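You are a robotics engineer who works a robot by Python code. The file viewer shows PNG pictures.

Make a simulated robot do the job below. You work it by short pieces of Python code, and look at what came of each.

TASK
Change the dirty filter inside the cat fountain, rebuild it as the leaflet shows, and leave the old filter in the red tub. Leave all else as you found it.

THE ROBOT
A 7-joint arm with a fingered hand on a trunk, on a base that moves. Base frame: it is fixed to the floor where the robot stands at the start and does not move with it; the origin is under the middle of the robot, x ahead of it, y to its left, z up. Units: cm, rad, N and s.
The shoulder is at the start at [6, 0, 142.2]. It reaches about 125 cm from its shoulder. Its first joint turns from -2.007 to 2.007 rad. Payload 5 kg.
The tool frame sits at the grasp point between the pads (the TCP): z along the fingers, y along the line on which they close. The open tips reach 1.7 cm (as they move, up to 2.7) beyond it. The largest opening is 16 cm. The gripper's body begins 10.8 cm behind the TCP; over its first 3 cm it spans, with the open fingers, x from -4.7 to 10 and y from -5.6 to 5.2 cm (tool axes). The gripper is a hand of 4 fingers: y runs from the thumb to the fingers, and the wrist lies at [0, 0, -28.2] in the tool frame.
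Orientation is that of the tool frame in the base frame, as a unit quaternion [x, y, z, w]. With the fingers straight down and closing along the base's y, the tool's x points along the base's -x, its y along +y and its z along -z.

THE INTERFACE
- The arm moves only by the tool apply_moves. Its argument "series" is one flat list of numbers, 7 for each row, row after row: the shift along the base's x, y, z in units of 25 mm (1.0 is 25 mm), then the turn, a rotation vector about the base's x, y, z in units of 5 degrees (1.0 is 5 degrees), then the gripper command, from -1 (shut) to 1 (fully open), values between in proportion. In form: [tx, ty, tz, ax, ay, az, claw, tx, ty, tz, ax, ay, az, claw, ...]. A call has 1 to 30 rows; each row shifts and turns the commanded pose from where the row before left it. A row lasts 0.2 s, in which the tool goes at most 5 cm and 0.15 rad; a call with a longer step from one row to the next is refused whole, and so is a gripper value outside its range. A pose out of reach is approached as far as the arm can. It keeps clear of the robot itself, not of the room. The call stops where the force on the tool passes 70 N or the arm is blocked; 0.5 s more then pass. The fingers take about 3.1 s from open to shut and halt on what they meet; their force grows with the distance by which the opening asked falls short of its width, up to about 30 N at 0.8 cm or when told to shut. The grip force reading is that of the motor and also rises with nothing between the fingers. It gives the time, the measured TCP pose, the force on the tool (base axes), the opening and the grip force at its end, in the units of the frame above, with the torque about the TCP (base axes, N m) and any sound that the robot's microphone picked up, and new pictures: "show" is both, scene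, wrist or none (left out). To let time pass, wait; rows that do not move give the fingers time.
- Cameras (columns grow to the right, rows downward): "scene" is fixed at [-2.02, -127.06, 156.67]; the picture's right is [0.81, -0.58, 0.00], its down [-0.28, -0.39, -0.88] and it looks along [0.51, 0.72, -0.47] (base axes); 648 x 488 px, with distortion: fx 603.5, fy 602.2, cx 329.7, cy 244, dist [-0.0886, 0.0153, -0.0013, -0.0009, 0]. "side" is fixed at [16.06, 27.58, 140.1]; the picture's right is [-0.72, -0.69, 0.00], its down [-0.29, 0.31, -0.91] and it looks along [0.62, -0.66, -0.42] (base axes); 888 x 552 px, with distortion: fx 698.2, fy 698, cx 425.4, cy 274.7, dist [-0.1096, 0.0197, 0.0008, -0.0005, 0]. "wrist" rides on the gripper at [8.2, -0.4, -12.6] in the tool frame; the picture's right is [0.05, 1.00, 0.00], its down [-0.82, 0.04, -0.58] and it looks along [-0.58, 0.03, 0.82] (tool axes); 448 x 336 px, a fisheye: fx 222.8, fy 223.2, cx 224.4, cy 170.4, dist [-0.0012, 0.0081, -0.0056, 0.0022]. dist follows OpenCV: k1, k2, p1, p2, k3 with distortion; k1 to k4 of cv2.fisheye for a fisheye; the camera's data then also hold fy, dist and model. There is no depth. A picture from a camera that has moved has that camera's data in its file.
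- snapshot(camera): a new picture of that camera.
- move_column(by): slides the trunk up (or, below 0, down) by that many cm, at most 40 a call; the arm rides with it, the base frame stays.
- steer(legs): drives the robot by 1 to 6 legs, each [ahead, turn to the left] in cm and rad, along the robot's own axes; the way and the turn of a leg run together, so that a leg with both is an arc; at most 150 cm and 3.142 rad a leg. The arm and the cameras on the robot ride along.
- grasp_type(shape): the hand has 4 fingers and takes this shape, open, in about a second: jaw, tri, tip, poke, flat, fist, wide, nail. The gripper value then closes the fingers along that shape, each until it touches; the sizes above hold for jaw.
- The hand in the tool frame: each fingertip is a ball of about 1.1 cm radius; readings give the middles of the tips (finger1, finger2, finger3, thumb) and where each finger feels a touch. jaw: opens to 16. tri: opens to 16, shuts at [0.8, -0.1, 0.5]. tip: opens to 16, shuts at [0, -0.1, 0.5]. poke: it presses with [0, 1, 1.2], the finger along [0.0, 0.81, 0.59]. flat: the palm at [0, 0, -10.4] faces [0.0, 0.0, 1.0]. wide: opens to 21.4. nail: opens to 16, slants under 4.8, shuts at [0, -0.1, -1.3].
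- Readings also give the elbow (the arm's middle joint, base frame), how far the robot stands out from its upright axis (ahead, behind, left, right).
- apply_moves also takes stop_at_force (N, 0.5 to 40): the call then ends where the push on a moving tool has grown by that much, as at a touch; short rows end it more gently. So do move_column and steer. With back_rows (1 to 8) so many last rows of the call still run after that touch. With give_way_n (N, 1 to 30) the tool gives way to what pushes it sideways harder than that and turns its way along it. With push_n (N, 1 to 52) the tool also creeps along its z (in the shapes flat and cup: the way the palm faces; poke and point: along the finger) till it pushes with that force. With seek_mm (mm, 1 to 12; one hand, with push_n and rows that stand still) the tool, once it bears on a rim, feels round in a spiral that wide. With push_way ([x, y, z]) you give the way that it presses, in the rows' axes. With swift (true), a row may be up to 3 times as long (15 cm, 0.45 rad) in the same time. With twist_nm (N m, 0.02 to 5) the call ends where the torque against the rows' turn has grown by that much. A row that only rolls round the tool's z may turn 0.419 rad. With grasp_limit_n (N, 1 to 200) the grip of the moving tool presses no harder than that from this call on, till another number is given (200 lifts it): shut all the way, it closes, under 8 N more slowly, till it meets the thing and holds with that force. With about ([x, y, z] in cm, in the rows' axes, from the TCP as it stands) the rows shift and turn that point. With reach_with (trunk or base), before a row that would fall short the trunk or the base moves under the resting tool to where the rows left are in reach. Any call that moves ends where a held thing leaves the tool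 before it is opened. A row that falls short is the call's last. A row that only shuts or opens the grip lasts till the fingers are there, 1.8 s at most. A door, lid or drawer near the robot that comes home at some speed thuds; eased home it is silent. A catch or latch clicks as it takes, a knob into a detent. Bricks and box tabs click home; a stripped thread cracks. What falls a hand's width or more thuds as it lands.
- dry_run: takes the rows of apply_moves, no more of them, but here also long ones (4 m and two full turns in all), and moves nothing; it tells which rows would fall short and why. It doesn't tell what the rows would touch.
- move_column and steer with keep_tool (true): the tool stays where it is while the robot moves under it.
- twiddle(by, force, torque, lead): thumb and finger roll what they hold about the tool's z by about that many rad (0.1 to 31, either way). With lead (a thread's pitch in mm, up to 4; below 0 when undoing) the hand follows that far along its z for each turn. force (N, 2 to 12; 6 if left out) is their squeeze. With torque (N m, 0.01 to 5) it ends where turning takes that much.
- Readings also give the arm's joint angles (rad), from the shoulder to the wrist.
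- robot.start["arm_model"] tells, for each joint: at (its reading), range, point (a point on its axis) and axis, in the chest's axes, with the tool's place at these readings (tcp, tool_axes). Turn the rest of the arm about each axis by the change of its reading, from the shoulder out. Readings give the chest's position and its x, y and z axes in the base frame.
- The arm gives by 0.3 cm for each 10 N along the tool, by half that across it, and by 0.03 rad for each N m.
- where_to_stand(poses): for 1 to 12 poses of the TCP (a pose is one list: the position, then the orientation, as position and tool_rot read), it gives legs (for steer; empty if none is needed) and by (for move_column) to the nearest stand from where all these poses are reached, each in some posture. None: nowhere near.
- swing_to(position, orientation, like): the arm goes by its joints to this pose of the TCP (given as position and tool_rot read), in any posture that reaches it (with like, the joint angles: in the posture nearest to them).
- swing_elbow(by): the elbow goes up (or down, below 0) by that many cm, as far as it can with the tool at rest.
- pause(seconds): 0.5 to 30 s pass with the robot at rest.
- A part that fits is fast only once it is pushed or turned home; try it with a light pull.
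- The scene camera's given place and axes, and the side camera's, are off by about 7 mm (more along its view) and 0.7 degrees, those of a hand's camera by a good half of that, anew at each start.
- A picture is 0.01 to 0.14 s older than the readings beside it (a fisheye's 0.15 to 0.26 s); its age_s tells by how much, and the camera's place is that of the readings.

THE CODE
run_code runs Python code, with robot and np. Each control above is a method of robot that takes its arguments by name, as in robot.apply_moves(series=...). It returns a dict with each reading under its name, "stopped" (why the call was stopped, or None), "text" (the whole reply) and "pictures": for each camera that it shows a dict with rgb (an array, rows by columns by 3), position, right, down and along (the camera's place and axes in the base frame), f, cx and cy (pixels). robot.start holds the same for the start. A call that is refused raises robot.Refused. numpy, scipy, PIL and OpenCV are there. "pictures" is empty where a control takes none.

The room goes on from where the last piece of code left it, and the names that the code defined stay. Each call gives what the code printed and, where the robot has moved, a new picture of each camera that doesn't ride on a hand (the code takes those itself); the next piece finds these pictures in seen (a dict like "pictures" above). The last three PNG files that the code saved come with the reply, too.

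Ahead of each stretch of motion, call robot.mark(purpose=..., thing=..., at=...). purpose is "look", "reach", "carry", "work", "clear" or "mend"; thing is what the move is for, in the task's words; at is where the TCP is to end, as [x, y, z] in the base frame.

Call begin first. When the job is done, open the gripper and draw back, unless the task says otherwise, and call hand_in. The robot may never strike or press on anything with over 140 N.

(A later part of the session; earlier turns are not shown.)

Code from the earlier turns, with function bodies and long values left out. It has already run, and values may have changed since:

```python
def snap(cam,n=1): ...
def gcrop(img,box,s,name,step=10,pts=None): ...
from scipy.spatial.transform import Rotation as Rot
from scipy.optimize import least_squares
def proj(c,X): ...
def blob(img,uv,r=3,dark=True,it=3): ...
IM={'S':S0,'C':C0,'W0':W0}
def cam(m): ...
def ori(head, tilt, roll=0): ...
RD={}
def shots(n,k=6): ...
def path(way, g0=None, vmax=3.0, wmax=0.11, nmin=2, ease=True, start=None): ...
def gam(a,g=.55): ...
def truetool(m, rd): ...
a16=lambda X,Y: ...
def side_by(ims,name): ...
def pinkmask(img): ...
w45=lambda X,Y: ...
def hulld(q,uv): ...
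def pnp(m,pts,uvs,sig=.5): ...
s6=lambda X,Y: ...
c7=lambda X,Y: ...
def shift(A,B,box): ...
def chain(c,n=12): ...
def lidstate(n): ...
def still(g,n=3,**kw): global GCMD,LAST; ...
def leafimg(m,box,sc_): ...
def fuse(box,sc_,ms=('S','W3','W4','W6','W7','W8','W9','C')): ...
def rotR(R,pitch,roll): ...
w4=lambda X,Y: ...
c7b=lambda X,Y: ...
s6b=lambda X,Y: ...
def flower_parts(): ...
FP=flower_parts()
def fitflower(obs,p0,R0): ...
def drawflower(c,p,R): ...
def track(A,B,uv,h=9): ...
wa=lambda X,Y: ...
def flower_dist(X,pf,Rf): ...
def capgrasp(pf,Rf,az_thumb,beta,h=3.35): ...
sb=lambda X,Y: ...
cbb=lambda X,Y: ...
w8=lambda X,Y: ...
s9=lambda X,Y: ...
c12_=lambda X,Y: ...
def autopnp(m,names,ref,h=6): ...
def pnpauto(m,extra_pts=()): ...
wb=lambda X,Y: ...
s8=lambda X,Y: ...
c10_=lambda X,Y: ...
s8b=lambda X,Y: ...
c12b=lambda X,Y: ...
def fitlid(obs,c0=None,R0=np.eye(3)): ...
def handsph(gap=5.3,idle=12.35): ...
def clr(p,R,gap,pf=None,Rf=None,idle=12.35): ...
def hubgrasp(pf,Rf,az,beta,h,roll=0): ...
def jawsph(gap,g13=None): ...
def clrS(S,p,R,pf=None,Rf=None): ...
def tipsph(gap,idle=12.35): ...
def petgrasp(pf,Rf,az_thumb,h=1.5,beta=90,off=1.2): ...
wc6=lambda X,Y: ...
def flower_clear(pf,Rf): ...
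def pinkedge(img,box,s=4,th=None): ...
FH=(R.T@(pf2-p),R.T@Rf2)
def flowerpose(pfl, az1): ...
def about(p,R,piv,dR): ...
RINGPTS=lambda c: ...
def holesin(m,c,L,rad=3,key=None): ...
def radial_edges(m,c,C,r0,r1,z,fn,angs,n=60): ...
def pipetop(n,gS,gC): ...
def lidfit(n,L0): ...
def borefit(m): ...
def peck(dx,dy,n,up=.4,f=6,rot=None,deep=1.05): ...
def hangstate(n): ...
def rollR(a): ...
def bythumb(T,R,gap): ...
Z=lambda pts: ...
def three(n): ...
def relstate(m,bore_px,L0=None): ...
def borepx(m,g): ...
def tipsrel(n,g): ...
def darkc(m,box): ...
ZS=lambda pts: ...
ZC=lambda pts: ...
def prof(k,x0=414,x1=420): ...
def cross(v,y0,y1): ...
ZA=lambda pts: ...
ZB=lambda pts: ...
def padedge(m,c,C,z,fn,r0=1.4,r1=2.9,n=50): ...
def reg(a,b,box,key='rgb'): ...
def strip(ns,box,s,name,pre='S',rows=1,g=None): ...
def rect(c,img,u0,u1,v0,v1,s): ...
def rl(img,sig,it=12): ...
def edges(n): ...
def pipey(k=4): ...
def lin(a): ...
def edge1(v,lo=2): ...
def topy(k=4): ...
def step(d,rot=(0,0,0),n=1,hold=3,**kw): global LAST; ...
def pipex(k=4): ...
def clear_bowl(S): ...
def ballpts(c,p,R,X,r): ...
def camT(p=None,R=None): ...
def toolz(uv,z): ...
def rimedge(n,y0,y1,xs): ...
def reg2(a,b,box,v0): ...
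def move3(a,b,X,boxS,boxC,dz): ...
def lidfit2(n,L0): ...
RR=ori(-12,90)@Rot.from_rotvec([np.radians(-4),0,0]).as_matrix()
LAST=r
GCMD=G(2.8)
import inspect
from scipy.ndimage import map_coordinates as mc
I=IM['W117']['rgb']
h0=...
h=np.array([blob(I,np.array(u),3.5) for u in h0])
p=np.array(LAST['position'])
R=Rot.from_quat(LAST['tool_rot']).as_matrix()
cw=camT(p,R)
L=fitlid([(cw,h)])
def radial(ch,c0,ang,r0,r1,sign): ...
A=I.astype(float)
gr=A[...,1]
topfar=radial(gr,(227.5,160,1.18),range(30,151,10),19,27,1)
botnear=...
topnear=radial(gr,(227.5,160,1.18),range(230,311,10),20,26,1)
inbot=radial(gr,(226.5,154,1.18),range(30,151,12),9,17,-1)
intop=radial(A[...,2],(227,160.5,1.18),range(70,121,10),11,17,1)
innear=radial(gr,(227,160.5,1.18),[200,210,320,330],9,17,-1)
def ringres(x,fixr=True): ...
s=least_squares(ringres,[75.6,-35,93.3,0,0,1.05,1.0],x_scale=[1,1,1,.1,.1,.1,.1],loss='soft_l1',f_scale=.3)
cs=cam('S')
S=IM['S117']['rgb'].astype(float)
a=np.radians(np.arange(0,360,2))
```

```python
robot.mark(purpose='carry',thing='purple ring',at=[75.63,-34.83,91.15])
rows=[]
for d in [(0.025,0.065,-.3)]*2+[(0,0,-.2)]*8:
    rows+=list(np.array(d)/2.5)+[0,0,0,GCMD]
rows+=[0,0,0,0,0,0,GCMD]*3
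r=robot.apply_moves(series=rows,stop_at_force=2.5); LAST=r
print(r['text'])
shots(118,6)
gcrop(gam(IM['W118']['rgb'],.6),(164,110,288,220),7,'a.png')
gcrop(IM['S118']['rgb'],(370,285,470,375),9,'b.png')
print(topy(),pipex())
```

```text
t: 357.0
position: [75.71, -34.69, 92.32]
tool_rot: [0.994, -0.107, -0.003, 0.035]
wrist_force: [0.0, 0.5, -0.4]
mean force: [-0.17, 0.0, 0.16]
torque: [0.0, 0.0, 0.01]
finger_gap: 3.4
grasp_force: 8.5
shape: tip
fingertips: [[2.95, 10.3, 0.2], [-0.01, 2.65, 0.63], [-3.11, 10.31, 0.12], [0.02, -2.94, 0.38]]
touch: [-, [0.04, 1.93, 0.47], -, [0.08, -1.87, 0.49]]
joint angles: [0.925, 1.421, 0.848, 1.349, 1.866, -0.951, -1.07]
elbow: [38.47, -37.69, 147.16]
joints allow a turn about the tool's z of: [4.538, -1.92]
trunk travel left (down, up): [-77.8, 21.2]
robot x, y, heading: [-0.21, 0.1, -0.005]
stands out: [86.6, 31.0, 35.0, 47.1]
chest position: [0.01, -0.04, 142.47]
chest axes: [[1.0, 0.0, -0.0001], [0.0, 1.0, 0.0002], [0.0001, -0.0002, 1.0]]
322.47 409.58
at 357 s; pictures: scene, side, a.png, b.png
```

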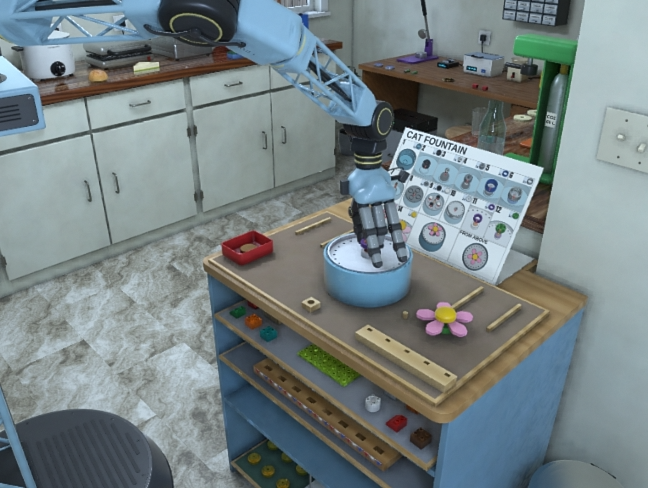

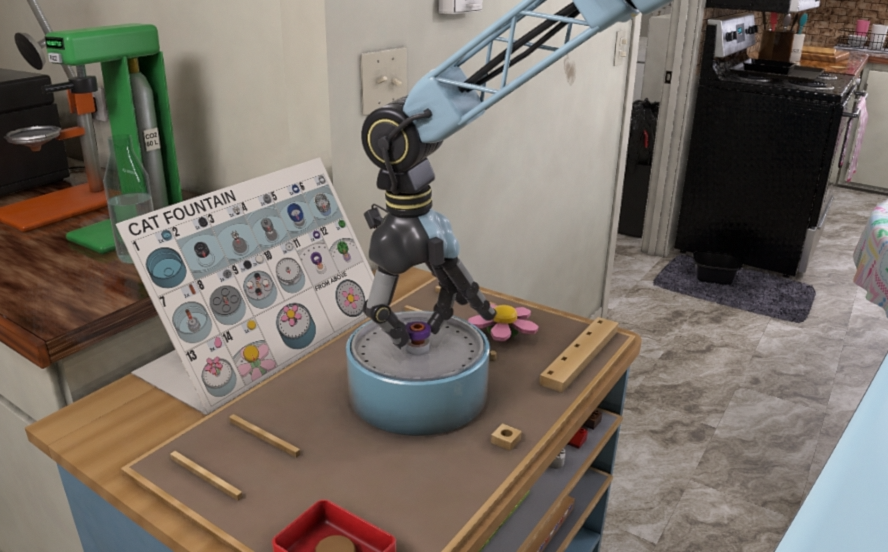

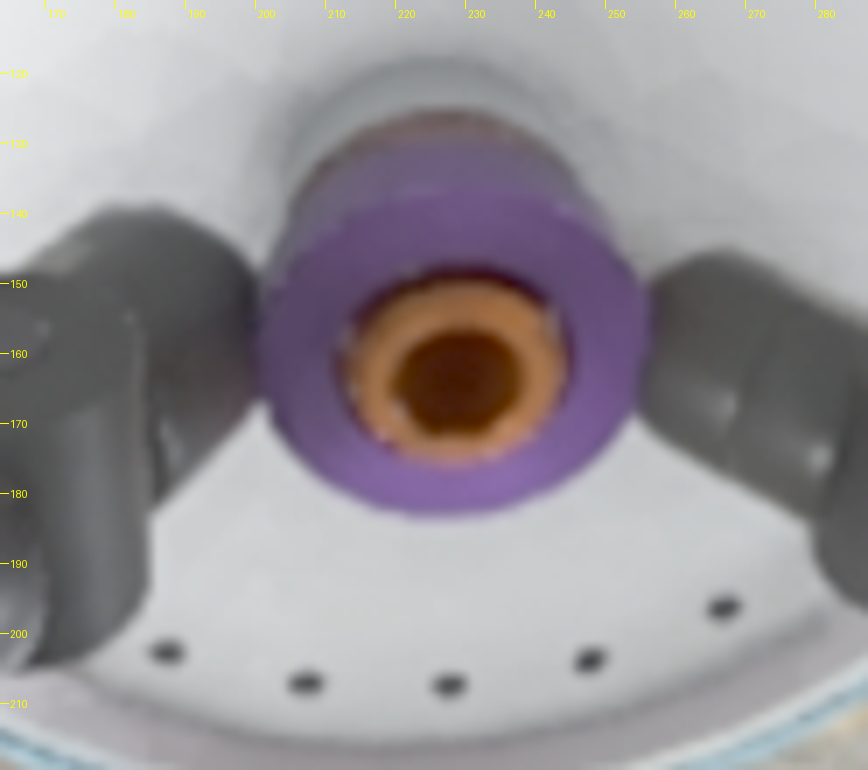

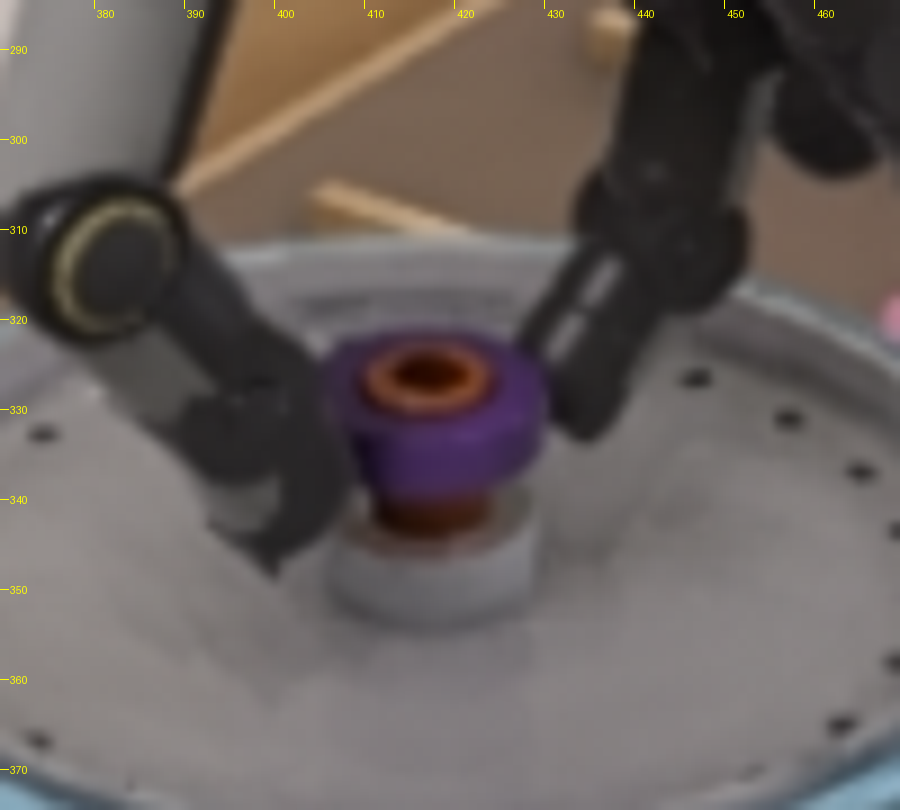

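```python
rows=[]
for d in [(0,-.015,-.2)]*4+[(0,0,-.1)]*6:
    rows+=list(np.array(d)/2.5)+[0,0,0,GCMD]
rows+=[0,0,0,0,0,0,GCMD]*3
r=robot.apply_moves(series=rows,stop_at_force=2.5); LAST=r
print(r['text'].split('joint angles')[0], r.get('heard'))
shots(119,6)
gcrop(gam(IM['W119']['rgb'],.6),(164,110,288,220),7,'a.png')
gcrop(IM['S119']['rgb'],(370,285,470,375),9,'b.png')
def ringy(n):
    g=IM['S%s'%n]['rgb'][...,1].astype(float); return round(342+edge1(g[342:351,417:421].mean(1)),2)
print(topy(),ringy(119),ringy(0))
```

```text
t: 359.6
position: [75.62, -34.76, 91.11]
tool_rot: [0.994, -0.107, -0.003, 0.035]
wrist_force: [-0.7, 0.1, 0.3]
torque: [0.04, 0.01, -0.01]
finger_gap: 3.4
grasp_force: 8.5
shape: tip
fingertips: [[2.95, 10.3, 0.2], [-0.01, 2.65, 0.63], [-3.11, 10.31, 0.12], [0.02, -2.94, 0.38]]
touch: [-, [0.09, 1.87, 0.49], -, [-0.02, -1.87, 0.52]]
 snap
321.82 347.22 347.18
at 360 s; pictures: scene, side, a.png, b.png
```

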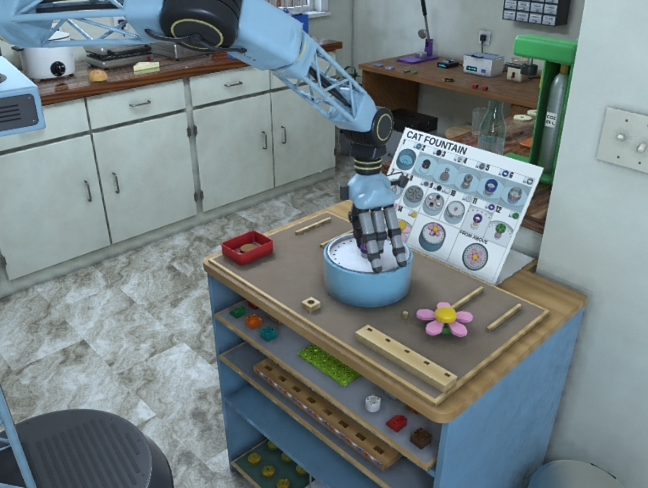

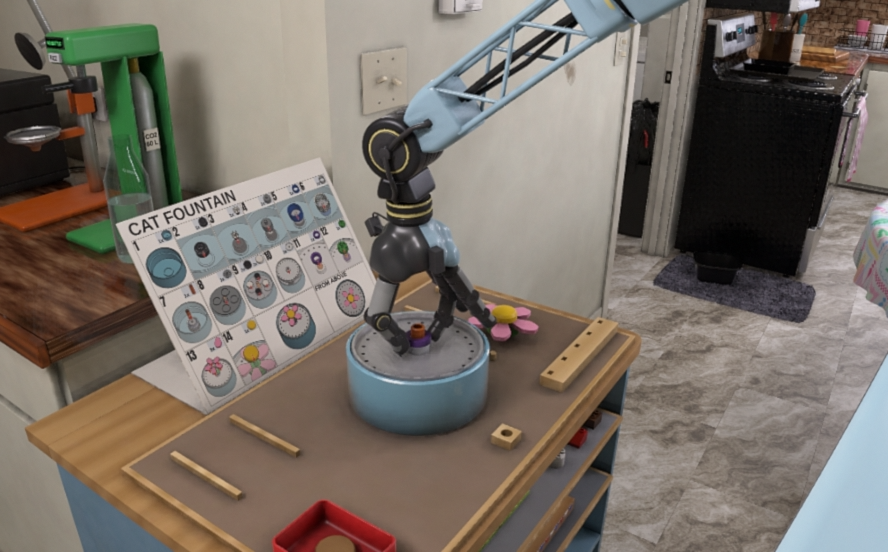

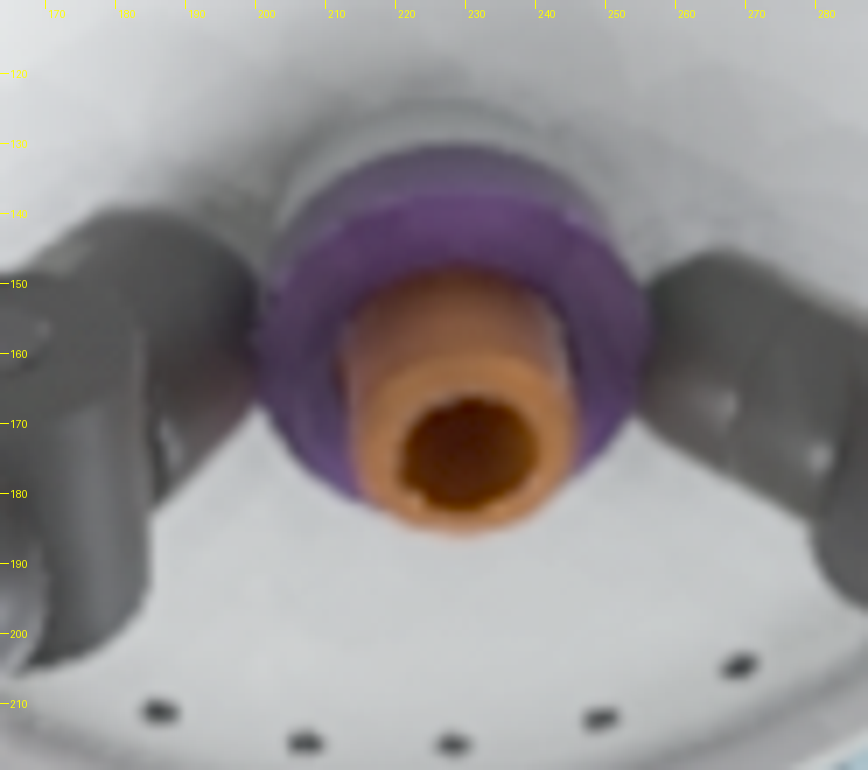

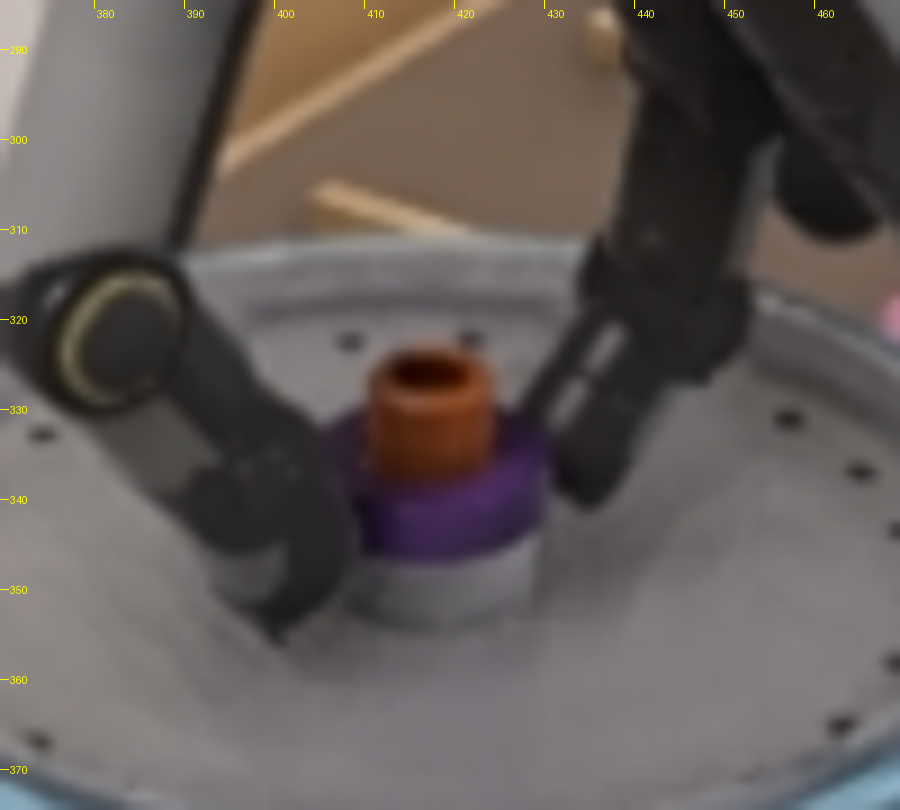

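```python
def bore(n):
    g=IM['S%s'%n]['rgb'][...,0].astype(float); w=np.clip(75-g[322:330,412:423],0,None); Y,X=np.mgrid[322:330,412:423]
    return (round((w*X).sum()/max(w.sum(),1e-9),2),round((w*Y).sum()/max(w.sum(),1e-9),2),int(w.sum()))
for n in list(range(20,34))+list(range(88,120)):
    if 'S%d'%n in IM: print(n,bore(n),end=' | ')
strip([n for n in (24,100,108,112,114,119) if 'S%d'%n in IM],(400,312,436,356),8,'a.png',rows=2)
```

```text
20 (np.float64(414.38), np.float64(323.37), 173) | 21 (np.float64(415.44), np.float64(325.0), 9) | 22 (np.float64(415.44), np.float64(325.0), 9) | 23 (np.float64(416.0), np.float64(325.0), 4) | 24 (np.float64(416.0), np.float64(325.0), 4) | 25 (np.float64(416.0), np.float64(325.0), 4) | 26 (np.float64(417.17), np.float64(325.48), 375) | 27 (np.float64(416.67), np.float64(325.58), 277) | 28 (np.float64(414.65), np.float64(327.43), 478) | 29 (np.float64(416.97), np.float64(325.89), 372) | 30 (np.float64(416.94), np.float64(324.55), 1217) | 31 (np.float64(417.93), np.float64(325.68), 1249) | 32 (np.float64(416.15), np.float64(325.19), 513) | 33 (np.float64(414.64), np.float64(324.83), 346) | 88 (np.float64(415.62), np.float64(326.17), 24) | 89 (np.float64(415.7), np.float64(326.22), 27) | 90 (np.float64(416.23), np.float64(326.27), 26) | 91 (np.float64(416.21), np.float64(326.29), 34) | 92 (np.float64(416.37), np.float64(326.0), 41) | 93 (np.float64(413.9), np.float64(324.93), 154) | 94 (np.float64(416.85), np.float64(325.37), 262) | 95 (np.float64(416.69), np.float64(325.31), 259) | 96 (np.float64(416.63), np.float64(325.32), 254) | 97 (np.float64(416.06), np.float64(326.11), 128) | 98 (np.float64(416.54), np.float64(326.41), 54) | 99 (np.float64(416.46), np.float64(325.94), 69) | 100 (np.float64(415.11), np.float64(325.91), 53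) | 101 (np.float64(416.64), np.float64(325.46), 218) | 102 (np.float64(416.82), np.float64(325.51), 248) | 103 (np.float64(416.58), np.float64(325.43), 176) | 104 (np.float64(417.96), np.float64(326.57), 1101) | 105 (np.float64(417.51), np.float64(327.37), 413) | 106 (np.float64(415.52), np.float64(325.79), 29) | 107 (np.float64(417.36), np.float64(325.92), 211) | 108 (np.float64(417.35), np.float64(325.94), 221) | 109 (np.float64(417.38), np.float64(325.93), 204) | 110 (np.float64(0.0), np.float64(0.0), 0) | 111 (np.float64(414.67), np.float64(322.0), 18) | 112 (np.float64(415.48), np.float64(325.86), 21) | 113 (np.float64(415.33), np.float64(326.0), 6) | 114 (np.float64(415.43), np.float64(326.0), 7) | 115 (np.float64(415.4), np.float64(326.0), 5) | 116 (np.float64(416.03), np.float64(326.02), 1321) | 117 (np.float64(416.03), np.float64(326.02), 1326) | 118 (np.float64(416.48), np.float64(325.48), 564) | 119 (np.float64(416.39), np.float64(325.96), 563) |
at 360 s; pictures: a.png
```

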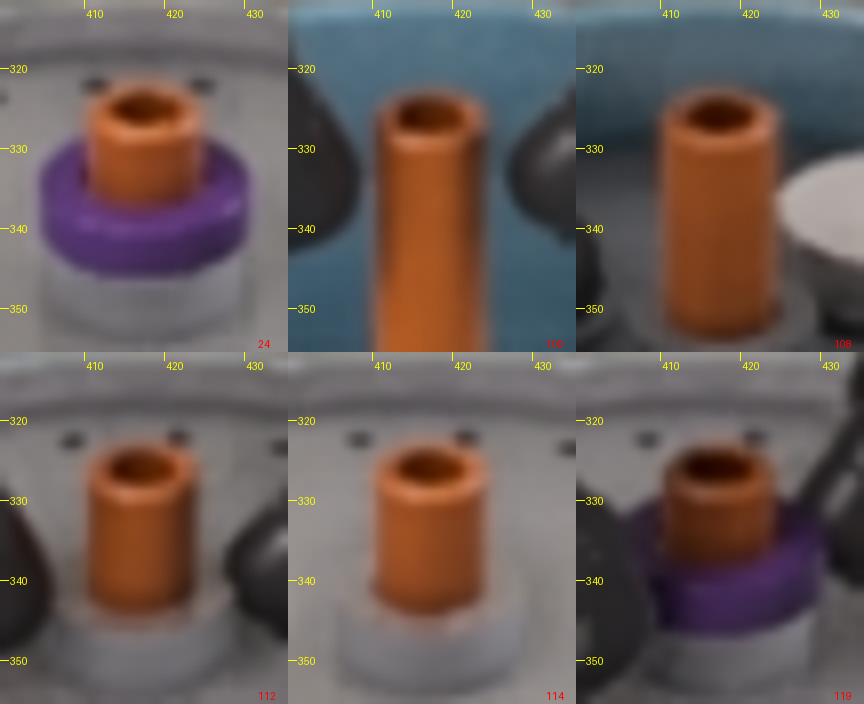

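```python
S=snap('side',12)['rgb']; C=snap('scene',12)['rgb']
gcrop(S,(460,285,550,355),10,'a.png')
gcrop(C,(405,290,485,345),12,'b.png')
gcrop(S,(190,220,385,400),5,'c.png',step=0)
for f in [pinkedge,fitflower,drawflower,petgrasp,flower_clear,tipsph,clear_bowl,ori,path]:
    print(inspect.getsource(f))
print(FP,FH)
```

```text
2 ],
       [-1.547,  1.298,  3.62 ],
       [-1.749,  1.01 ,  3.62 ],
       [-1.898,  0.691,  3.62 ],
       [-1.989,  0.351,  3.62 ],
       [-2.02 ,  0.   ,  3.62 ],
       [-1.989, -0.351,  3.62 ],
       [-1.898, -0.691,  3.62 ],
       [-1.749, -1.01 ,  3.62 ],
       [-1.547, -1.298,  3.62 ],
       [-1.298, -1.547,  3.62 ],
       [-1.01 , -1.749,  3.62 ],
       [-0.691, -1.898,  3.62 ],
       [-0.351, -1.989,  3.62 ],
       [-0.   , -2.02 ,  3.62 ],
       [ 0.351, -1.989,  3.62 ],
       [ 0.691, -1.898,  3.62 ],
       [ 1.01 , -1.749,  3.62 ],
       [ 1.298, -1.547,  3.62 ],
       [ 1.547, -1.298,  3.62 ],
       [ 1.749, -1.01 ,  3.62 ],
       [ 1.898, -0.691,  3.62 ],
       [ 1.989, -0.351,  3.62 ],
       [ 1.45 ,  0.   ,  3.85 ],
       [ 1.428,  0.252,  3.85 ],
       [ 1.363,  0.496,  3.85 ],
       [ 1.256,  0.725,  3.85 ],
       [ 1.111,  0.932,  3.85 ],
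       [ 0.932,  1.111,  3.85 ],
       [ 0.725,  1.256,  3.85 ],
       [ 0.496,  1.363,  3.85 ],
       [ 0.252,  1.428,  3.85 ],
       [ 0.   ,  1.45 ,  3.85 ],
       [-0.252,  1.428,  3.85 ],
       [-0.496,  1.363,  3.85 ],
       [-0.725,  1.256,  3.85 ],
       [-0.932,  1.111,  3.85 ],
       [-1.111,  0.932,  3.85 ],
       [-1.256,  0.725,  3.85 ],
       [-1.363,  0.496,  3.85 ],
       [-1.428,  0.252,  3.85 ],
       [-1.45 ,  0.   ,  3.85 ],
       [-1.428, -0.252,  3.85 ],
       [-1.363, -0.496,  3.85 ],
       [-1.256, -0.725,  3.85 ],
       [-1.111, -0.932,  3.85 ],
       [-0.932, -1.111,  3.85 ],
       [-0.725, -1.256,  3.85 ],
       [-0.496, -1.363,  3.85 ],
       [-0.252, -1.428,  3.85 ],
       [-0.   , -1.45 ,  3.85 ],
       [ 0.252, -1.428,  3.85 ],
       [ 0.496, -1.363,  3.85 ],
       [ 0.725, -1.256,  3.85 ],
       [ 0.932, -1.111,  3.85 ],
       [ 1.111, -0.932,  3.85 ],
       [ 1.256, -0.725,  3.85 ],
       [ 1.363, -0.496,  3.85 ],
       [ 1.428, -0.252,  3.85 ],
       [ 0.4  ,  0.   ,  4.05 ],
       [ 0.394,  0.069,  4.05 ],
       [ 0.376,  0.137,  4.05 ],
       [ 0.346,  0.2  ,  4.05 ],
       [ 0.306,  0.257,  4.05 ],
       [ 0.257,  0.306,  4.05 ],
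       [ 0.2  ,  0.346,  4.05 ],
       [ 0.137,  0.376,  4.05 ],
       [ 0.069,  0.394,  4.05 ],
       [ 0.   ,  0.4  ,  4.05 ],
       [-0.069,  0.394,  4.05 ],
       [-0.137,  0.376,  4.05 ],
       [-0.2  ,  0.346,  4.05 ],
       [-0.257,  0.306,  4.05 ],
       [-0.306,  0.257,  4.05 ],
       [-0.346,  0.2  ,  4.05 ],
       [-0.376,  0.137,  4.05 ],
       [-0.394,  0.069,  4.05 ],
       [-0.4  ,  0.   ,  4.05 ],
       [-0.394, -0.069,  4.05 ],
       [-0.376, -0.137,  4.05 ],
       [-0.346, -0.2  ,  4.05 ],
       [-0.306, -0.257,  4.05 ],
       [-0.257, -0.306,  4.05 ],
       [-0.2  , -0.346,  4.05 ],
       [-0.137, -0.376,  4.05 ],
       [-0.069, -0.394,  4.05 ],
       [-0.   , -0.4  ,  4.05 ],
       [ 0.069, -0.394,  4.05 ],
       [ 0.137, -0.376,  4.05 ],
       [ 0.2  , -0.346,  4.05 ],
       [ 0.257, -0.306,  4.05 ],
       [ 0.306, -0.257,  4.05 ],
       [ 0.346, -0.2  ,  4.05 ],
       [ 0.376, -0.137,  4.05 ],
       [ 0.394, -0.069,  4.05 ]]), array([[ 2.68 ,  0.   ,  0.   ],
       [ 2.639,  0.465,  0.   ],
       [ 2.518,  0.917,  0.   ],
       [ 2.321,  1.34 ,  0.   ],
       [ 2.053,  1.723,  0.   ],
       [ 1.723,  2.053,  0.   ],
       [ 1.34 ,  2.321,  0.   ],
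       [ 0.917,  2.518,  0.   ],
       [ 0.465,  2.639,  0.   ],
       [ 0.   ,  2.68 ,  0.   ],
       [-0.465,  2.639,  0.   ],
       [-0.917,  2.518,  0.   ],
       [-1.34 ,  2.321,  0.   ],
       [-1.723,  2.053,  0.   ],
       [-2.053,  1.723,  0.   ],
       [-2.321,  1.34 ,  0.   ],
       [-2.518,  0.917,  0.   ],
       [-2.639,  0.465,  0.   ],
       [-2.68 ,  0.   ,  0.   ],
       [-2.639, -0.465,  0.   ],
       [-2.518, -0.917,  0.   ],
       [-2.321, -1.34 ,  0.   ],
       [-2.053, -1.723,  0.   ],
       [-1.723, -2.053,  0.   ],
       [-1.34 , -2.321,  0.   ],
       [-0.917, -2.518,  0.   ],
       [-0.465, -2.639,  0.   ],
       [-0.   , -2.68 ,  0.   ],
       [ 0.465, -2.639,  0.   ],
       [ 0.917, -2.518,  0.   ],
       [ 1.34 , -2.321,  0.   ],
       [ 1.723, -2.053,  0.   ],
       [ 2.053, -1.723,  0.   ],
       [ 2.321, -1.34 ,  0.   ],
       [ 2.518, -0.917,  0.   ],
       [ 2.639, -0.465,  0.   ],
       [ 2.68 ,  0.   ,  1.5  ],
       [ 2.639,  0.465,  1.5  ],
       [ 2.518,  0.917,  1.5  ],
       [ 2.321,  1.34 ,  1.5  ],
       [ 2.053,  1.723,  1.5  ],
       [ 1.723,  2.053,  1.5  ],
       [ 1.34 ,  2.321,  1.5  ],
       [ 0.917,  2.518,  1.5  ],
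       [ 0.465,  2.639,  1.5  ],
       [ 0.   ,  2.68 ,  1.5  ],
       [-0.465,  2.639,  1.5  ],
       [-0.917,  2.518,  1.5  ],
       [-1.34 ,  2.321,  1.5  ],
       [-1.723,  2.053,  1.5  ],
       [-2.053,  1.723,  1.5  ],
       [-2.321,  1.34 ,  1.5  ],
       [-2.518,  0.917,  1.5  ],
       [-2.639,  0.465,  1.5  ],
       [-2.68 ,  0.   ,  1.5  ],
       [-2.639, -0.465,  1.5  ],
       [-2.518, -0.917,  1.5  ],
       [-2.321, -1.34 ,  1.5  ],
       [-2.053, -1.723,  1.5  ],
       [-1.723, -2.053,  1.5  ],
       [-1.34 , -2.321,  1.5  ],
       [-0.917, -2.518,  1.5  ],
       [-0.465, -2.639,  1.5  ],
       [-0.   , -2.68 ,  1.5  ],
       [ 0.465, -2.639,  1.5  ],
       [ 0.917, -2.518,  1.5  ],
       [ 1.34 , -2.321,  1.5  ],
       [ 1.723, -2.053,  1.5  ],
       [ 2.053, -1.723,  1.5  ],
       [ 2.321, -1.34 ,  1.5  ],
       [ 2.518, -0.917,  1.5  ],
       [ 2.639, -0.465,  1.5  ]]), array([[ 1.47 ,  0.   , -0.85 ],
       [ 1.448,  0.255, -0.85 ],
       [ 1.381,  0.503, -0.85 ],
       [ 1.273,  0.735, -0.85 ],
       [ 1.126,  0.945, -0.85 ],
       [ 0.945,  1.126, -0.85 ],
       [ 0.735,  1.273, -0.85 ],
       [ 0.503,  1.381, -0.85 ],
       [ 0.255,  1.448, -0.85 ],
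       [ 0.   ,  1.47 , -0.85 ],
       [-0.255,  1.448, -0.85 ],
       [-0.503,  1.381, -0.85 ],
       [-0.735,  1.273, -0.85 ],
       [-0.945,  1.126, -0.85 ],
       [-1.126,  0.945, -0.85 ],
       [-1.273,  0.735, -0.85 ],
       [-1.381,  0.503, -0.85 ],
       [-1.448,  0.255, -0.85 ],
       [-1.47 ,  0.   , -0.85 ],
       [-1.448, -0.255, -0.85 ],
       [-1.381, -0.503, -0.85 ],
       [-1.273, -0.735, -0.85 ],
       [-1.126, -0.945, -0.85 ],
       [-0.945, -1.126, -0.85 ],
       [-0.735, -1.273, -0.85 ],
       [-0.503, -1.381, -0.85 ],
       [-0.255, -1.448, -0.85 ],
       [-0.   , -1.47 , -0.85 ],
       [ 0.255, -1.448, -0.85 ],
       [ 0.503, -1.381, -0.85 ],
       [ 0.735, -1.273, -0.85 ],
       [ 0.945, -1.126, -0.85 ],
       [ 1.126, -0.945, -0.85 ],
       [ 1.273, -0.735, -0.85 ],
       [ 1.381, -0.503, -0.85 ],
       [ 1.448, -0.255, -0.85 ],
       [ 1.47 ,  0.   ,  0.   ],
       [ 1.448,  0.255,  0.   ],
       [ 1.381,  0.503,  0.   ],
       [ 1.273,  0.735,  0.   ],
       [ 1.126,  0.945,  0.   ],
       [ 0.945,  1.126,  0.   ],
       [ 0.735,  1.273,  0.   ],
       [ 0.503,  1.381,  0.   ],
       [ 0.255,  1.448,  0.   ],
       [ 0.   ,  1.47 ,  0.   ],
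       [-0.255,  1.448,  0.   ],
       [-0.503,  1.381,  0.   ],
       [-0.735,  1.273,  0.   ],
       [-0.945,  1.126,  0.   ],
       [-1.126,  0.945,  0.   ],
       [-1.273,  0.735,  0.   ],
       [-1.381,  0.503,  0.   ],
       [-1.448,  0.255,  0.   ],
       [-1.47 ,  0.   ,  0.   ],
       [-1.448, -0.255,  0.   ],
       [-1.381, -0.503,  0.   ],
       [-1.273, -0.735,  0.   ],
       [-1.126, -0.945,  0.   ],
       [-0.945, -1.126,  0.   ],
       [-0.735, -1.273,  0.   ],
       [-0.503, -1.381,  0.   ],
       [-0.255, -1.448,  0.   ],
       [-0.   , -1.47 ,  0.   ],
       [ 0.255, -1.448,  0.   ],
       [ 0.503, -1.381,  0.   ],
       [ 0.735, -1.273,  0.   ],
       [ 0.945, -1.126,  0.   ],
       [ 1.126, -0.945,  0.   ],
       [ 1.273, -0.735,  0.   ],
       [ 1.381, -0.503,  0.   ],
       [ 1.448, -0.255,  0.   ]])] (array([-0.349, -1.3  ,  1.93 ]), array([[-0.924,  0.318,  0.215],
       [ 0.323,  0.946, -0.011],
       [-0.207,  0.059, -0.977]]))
at 360 s; pictures: a.png, b.png, c.png
```

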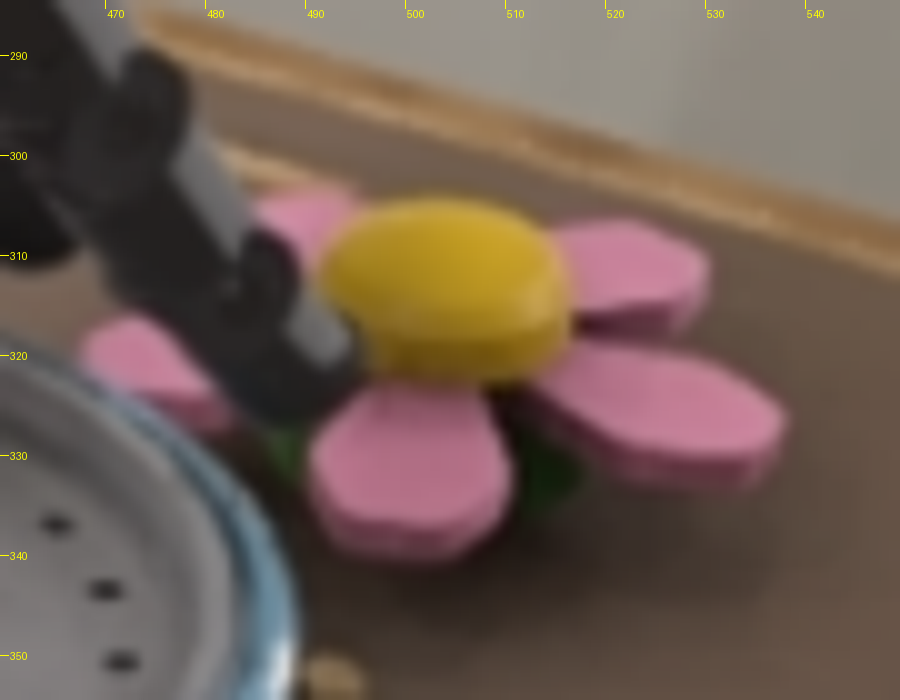

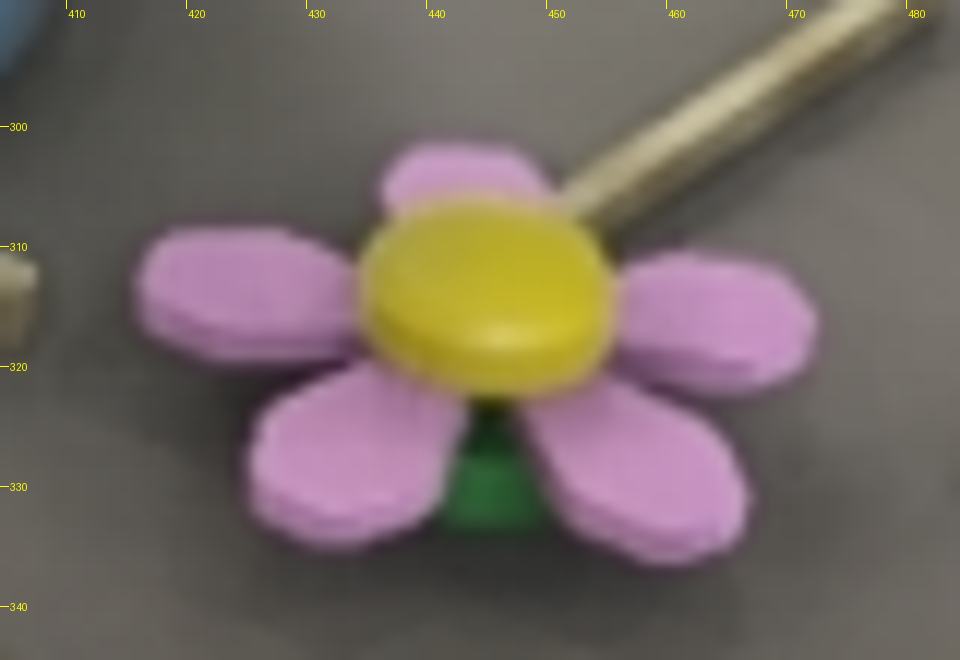

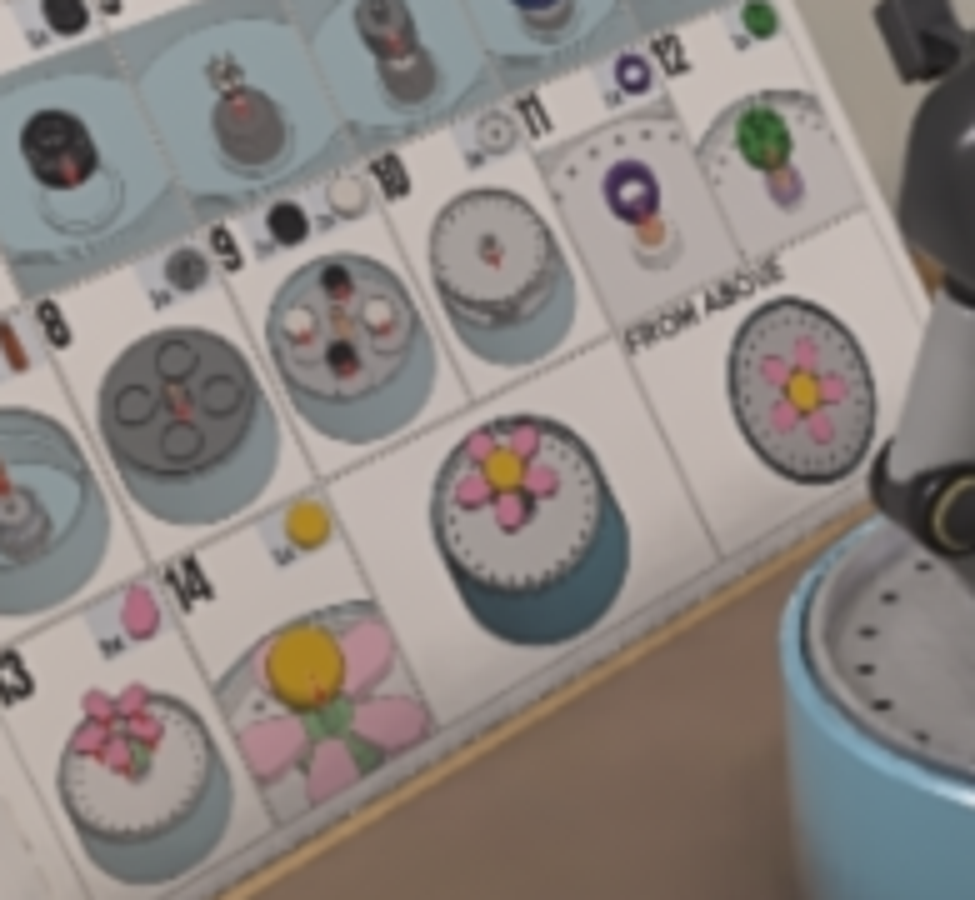

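```python
print(FP[0][:40].round(2).tolist() if len(FP[0])<60 else len(FP[0]), [len(x) for x in FP])
for n in (18,19,20,21,22,23,24):
    if n in RD: print(n,RD[n]['t'],RD[n]['position'],RD[n]['tool_rot'],RD[n]['finger_gap'],RD[n]['grasp_force'],RD[n].get('touch'),RD[n].get('heard'),RD[n]['wrist_force'])
ns=[n for n in (19,20,21,22) if 'W%d'%n in IM]
strip(ns,(110,70,340,250),2.6,'a.png',pre='W',rows=2,g=.7)
strip([n for n in (0,19,20,21) if 'S%d'%n in IM],(360,270,480,365),5,'b.png',rows=2)
```

```text
[[1.3, -0.65, 2.2], [4.3, -1.66, 2.2], [5.8, -1.0, 2.2], [6.12, 0.0, 2.2], [5.8, 1.0, 2.2], [4.3, 1.66, 2.2], [1.3, 0.65, 2.2], [1.3, -0.65, 1.53], [4.3, -1.66, 1.53], [5.8, -1.0, 1.53], [6.12, 0.0, 1.53], [5.8, 1.0, 1.53], [4.3, 1.66, 1.53], [1.3, 0.65, 1.53]] [14, 14, 14, 14, 14, 180, 72, 72]
18 47.8 [79.28, -37.26, 93.01] [0.919, -0.349, -0.171, -0.065] 11.95 0.1 None None [0.9, -0.4, 0.7]
19 51.4 [79.02, -37.18, 92.74] [0.919, -0.349, -0.171, -0.065] 8.9 0.0 [None, [0.09, 4.71, 0.3], None, [0.08, -5.27, -0.06]] None [0.7, 0.7, 0.3]
20 57.9 [79.01, -37.18, 92.73] [0.919, -0.349, -0.171, -0.065] 8.81 4.1 [None, [0.14, 4.57, 0.27], None, [0.01, -5.25, -0.1]] None [1.1, 0.1, 0.6]
21 66.1 [79.77, -38.16, 99.17] [0.926, -0.354, 0.118, 0.061] 8.68 4.3 [None, [0.06, 4.51, 0.37], None, [0.02, -5.36, 0.08]] pop [0.5, 0.6, -1.2]
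22 66.1 [79.77, -38.16, 99.17] [0.926, -0.354, 0.118, 0.061] 8.68 4.3 [None, [0.06, 4.51, 0.37], None, [0.02, -5.36, 0.08]] pop [0.5, 0.6, -1.2]
23 70.7 [77.06, -59.84, 84.28] [0.99, -0.087, 0.109, 0.003] 8.65 3.6 [None, [0.09, 4.57, 0.28], None, [-0.01, -5.14, 0.12]] None [0.1, -0.3, 0.1]
24 72.8 [77.06, -59.8, 83.47] [0.993, -0.087, 0.084, 0.007] 8.32 0.1 [None, [0.1, 4.65, -0.39], None, [-0.03, -5.09, 0.05]] None [0.0, 0.0, -1.1]
at 360 s; pictures: a.png, b.png
```

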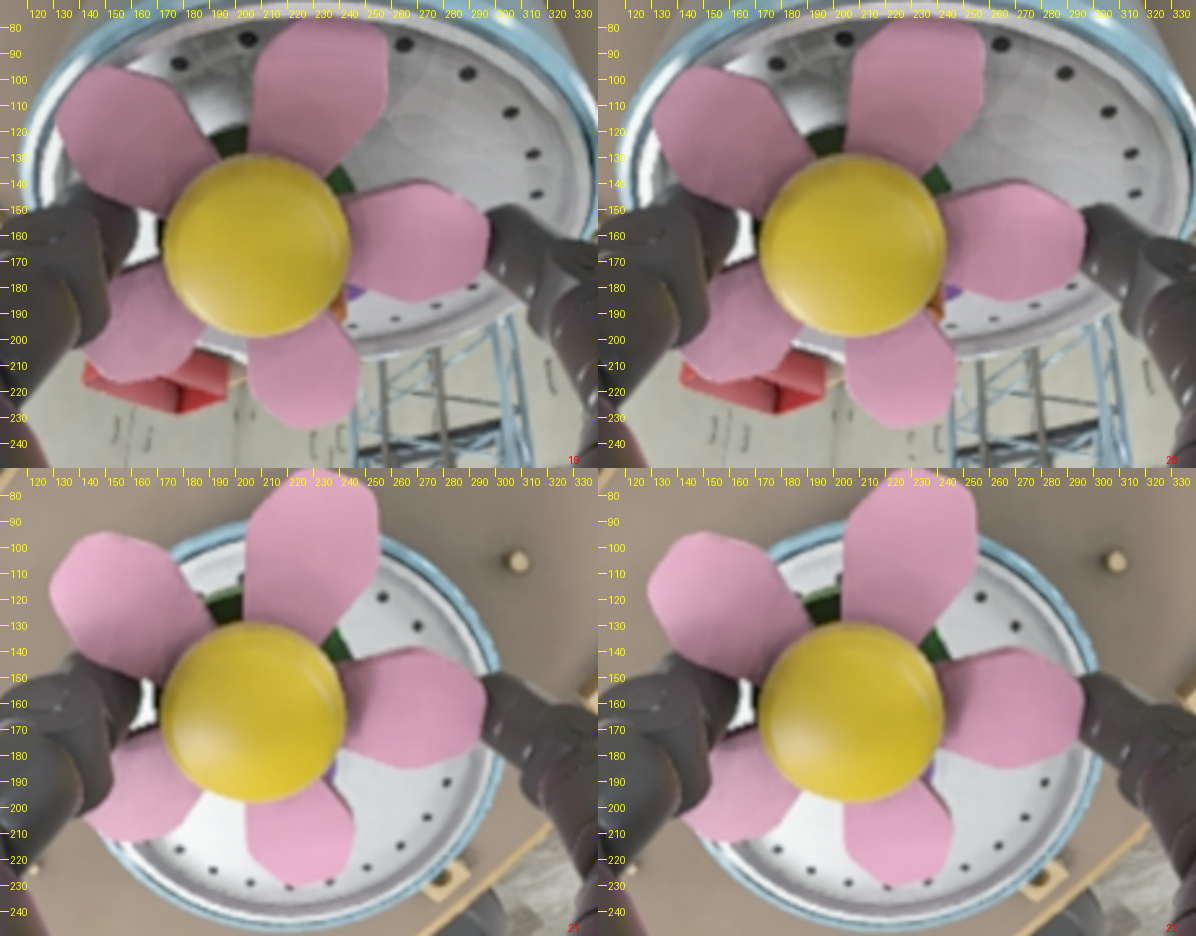

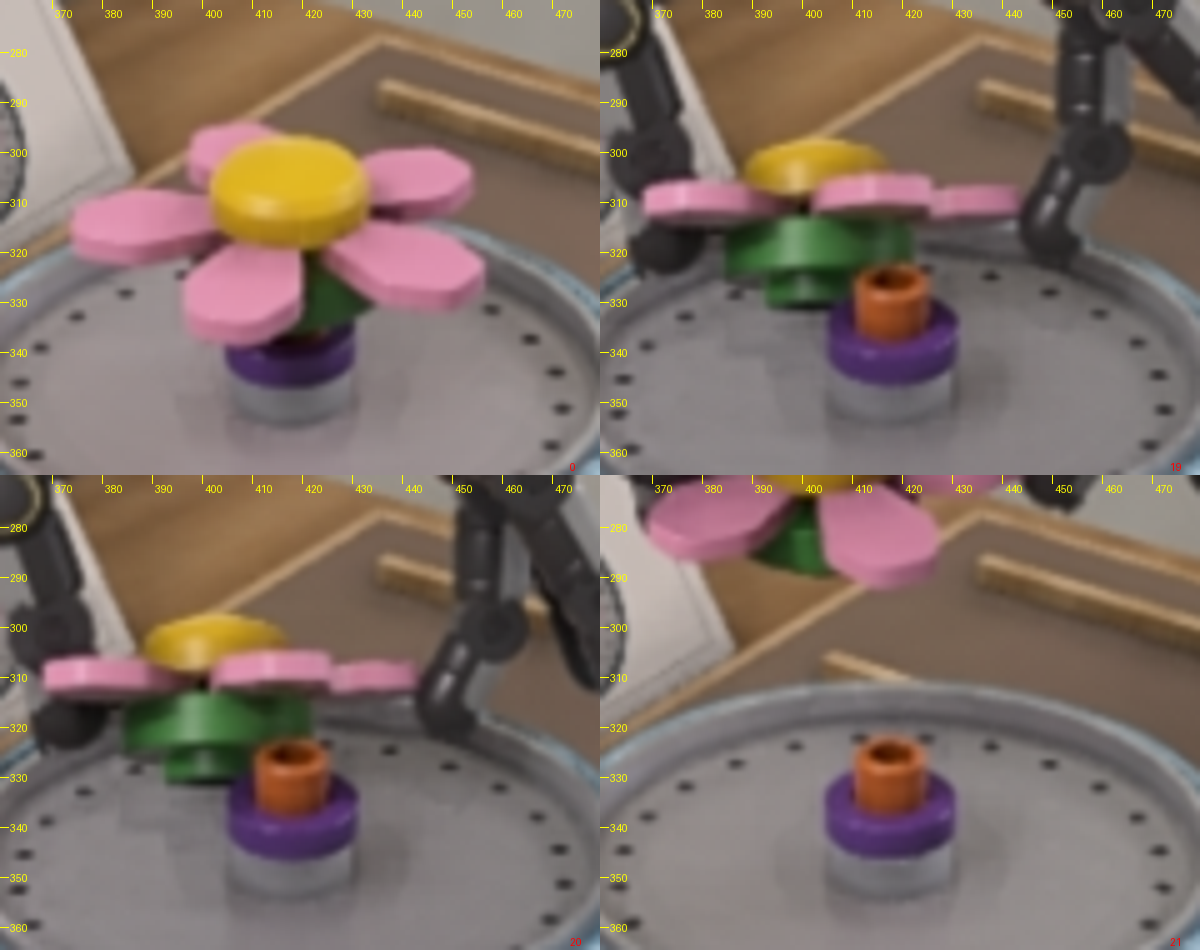

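```python
print([k for k in IM if k[0]=='W'][:30])
strip([19,21,23,24],(120,60,310,245),3.3,'a.png',pre='W',rows=2,g=.8)
ns=[n for n in (25,26,30,60,113,114) if 'S%d'%n in IM]
strip(ns,(462,295,545,350),5,'b.png',rows=2)
strip([n for n in range(0,16) if 'W%d'%n in IM][:12],(60,20,390,300),1.2,'c.png',pre='W',rows=3)
```

```text
['W0', 'W2', 'W3', 'W4', 'W5', 'W6', 'W7', 'W8', 'W9', 'W10', 'W11', 'W12', 'W13', 'W14', 'W15', 'W16', 'W17', 'W18', 'W19', 'W20', 'W21', 'W22', 'W23', 'W24', 'W25', 'W26', 'W27', 'W28', 'W29', 'W30']
at 360 s; pictures: a.png, b.png, c.png
```

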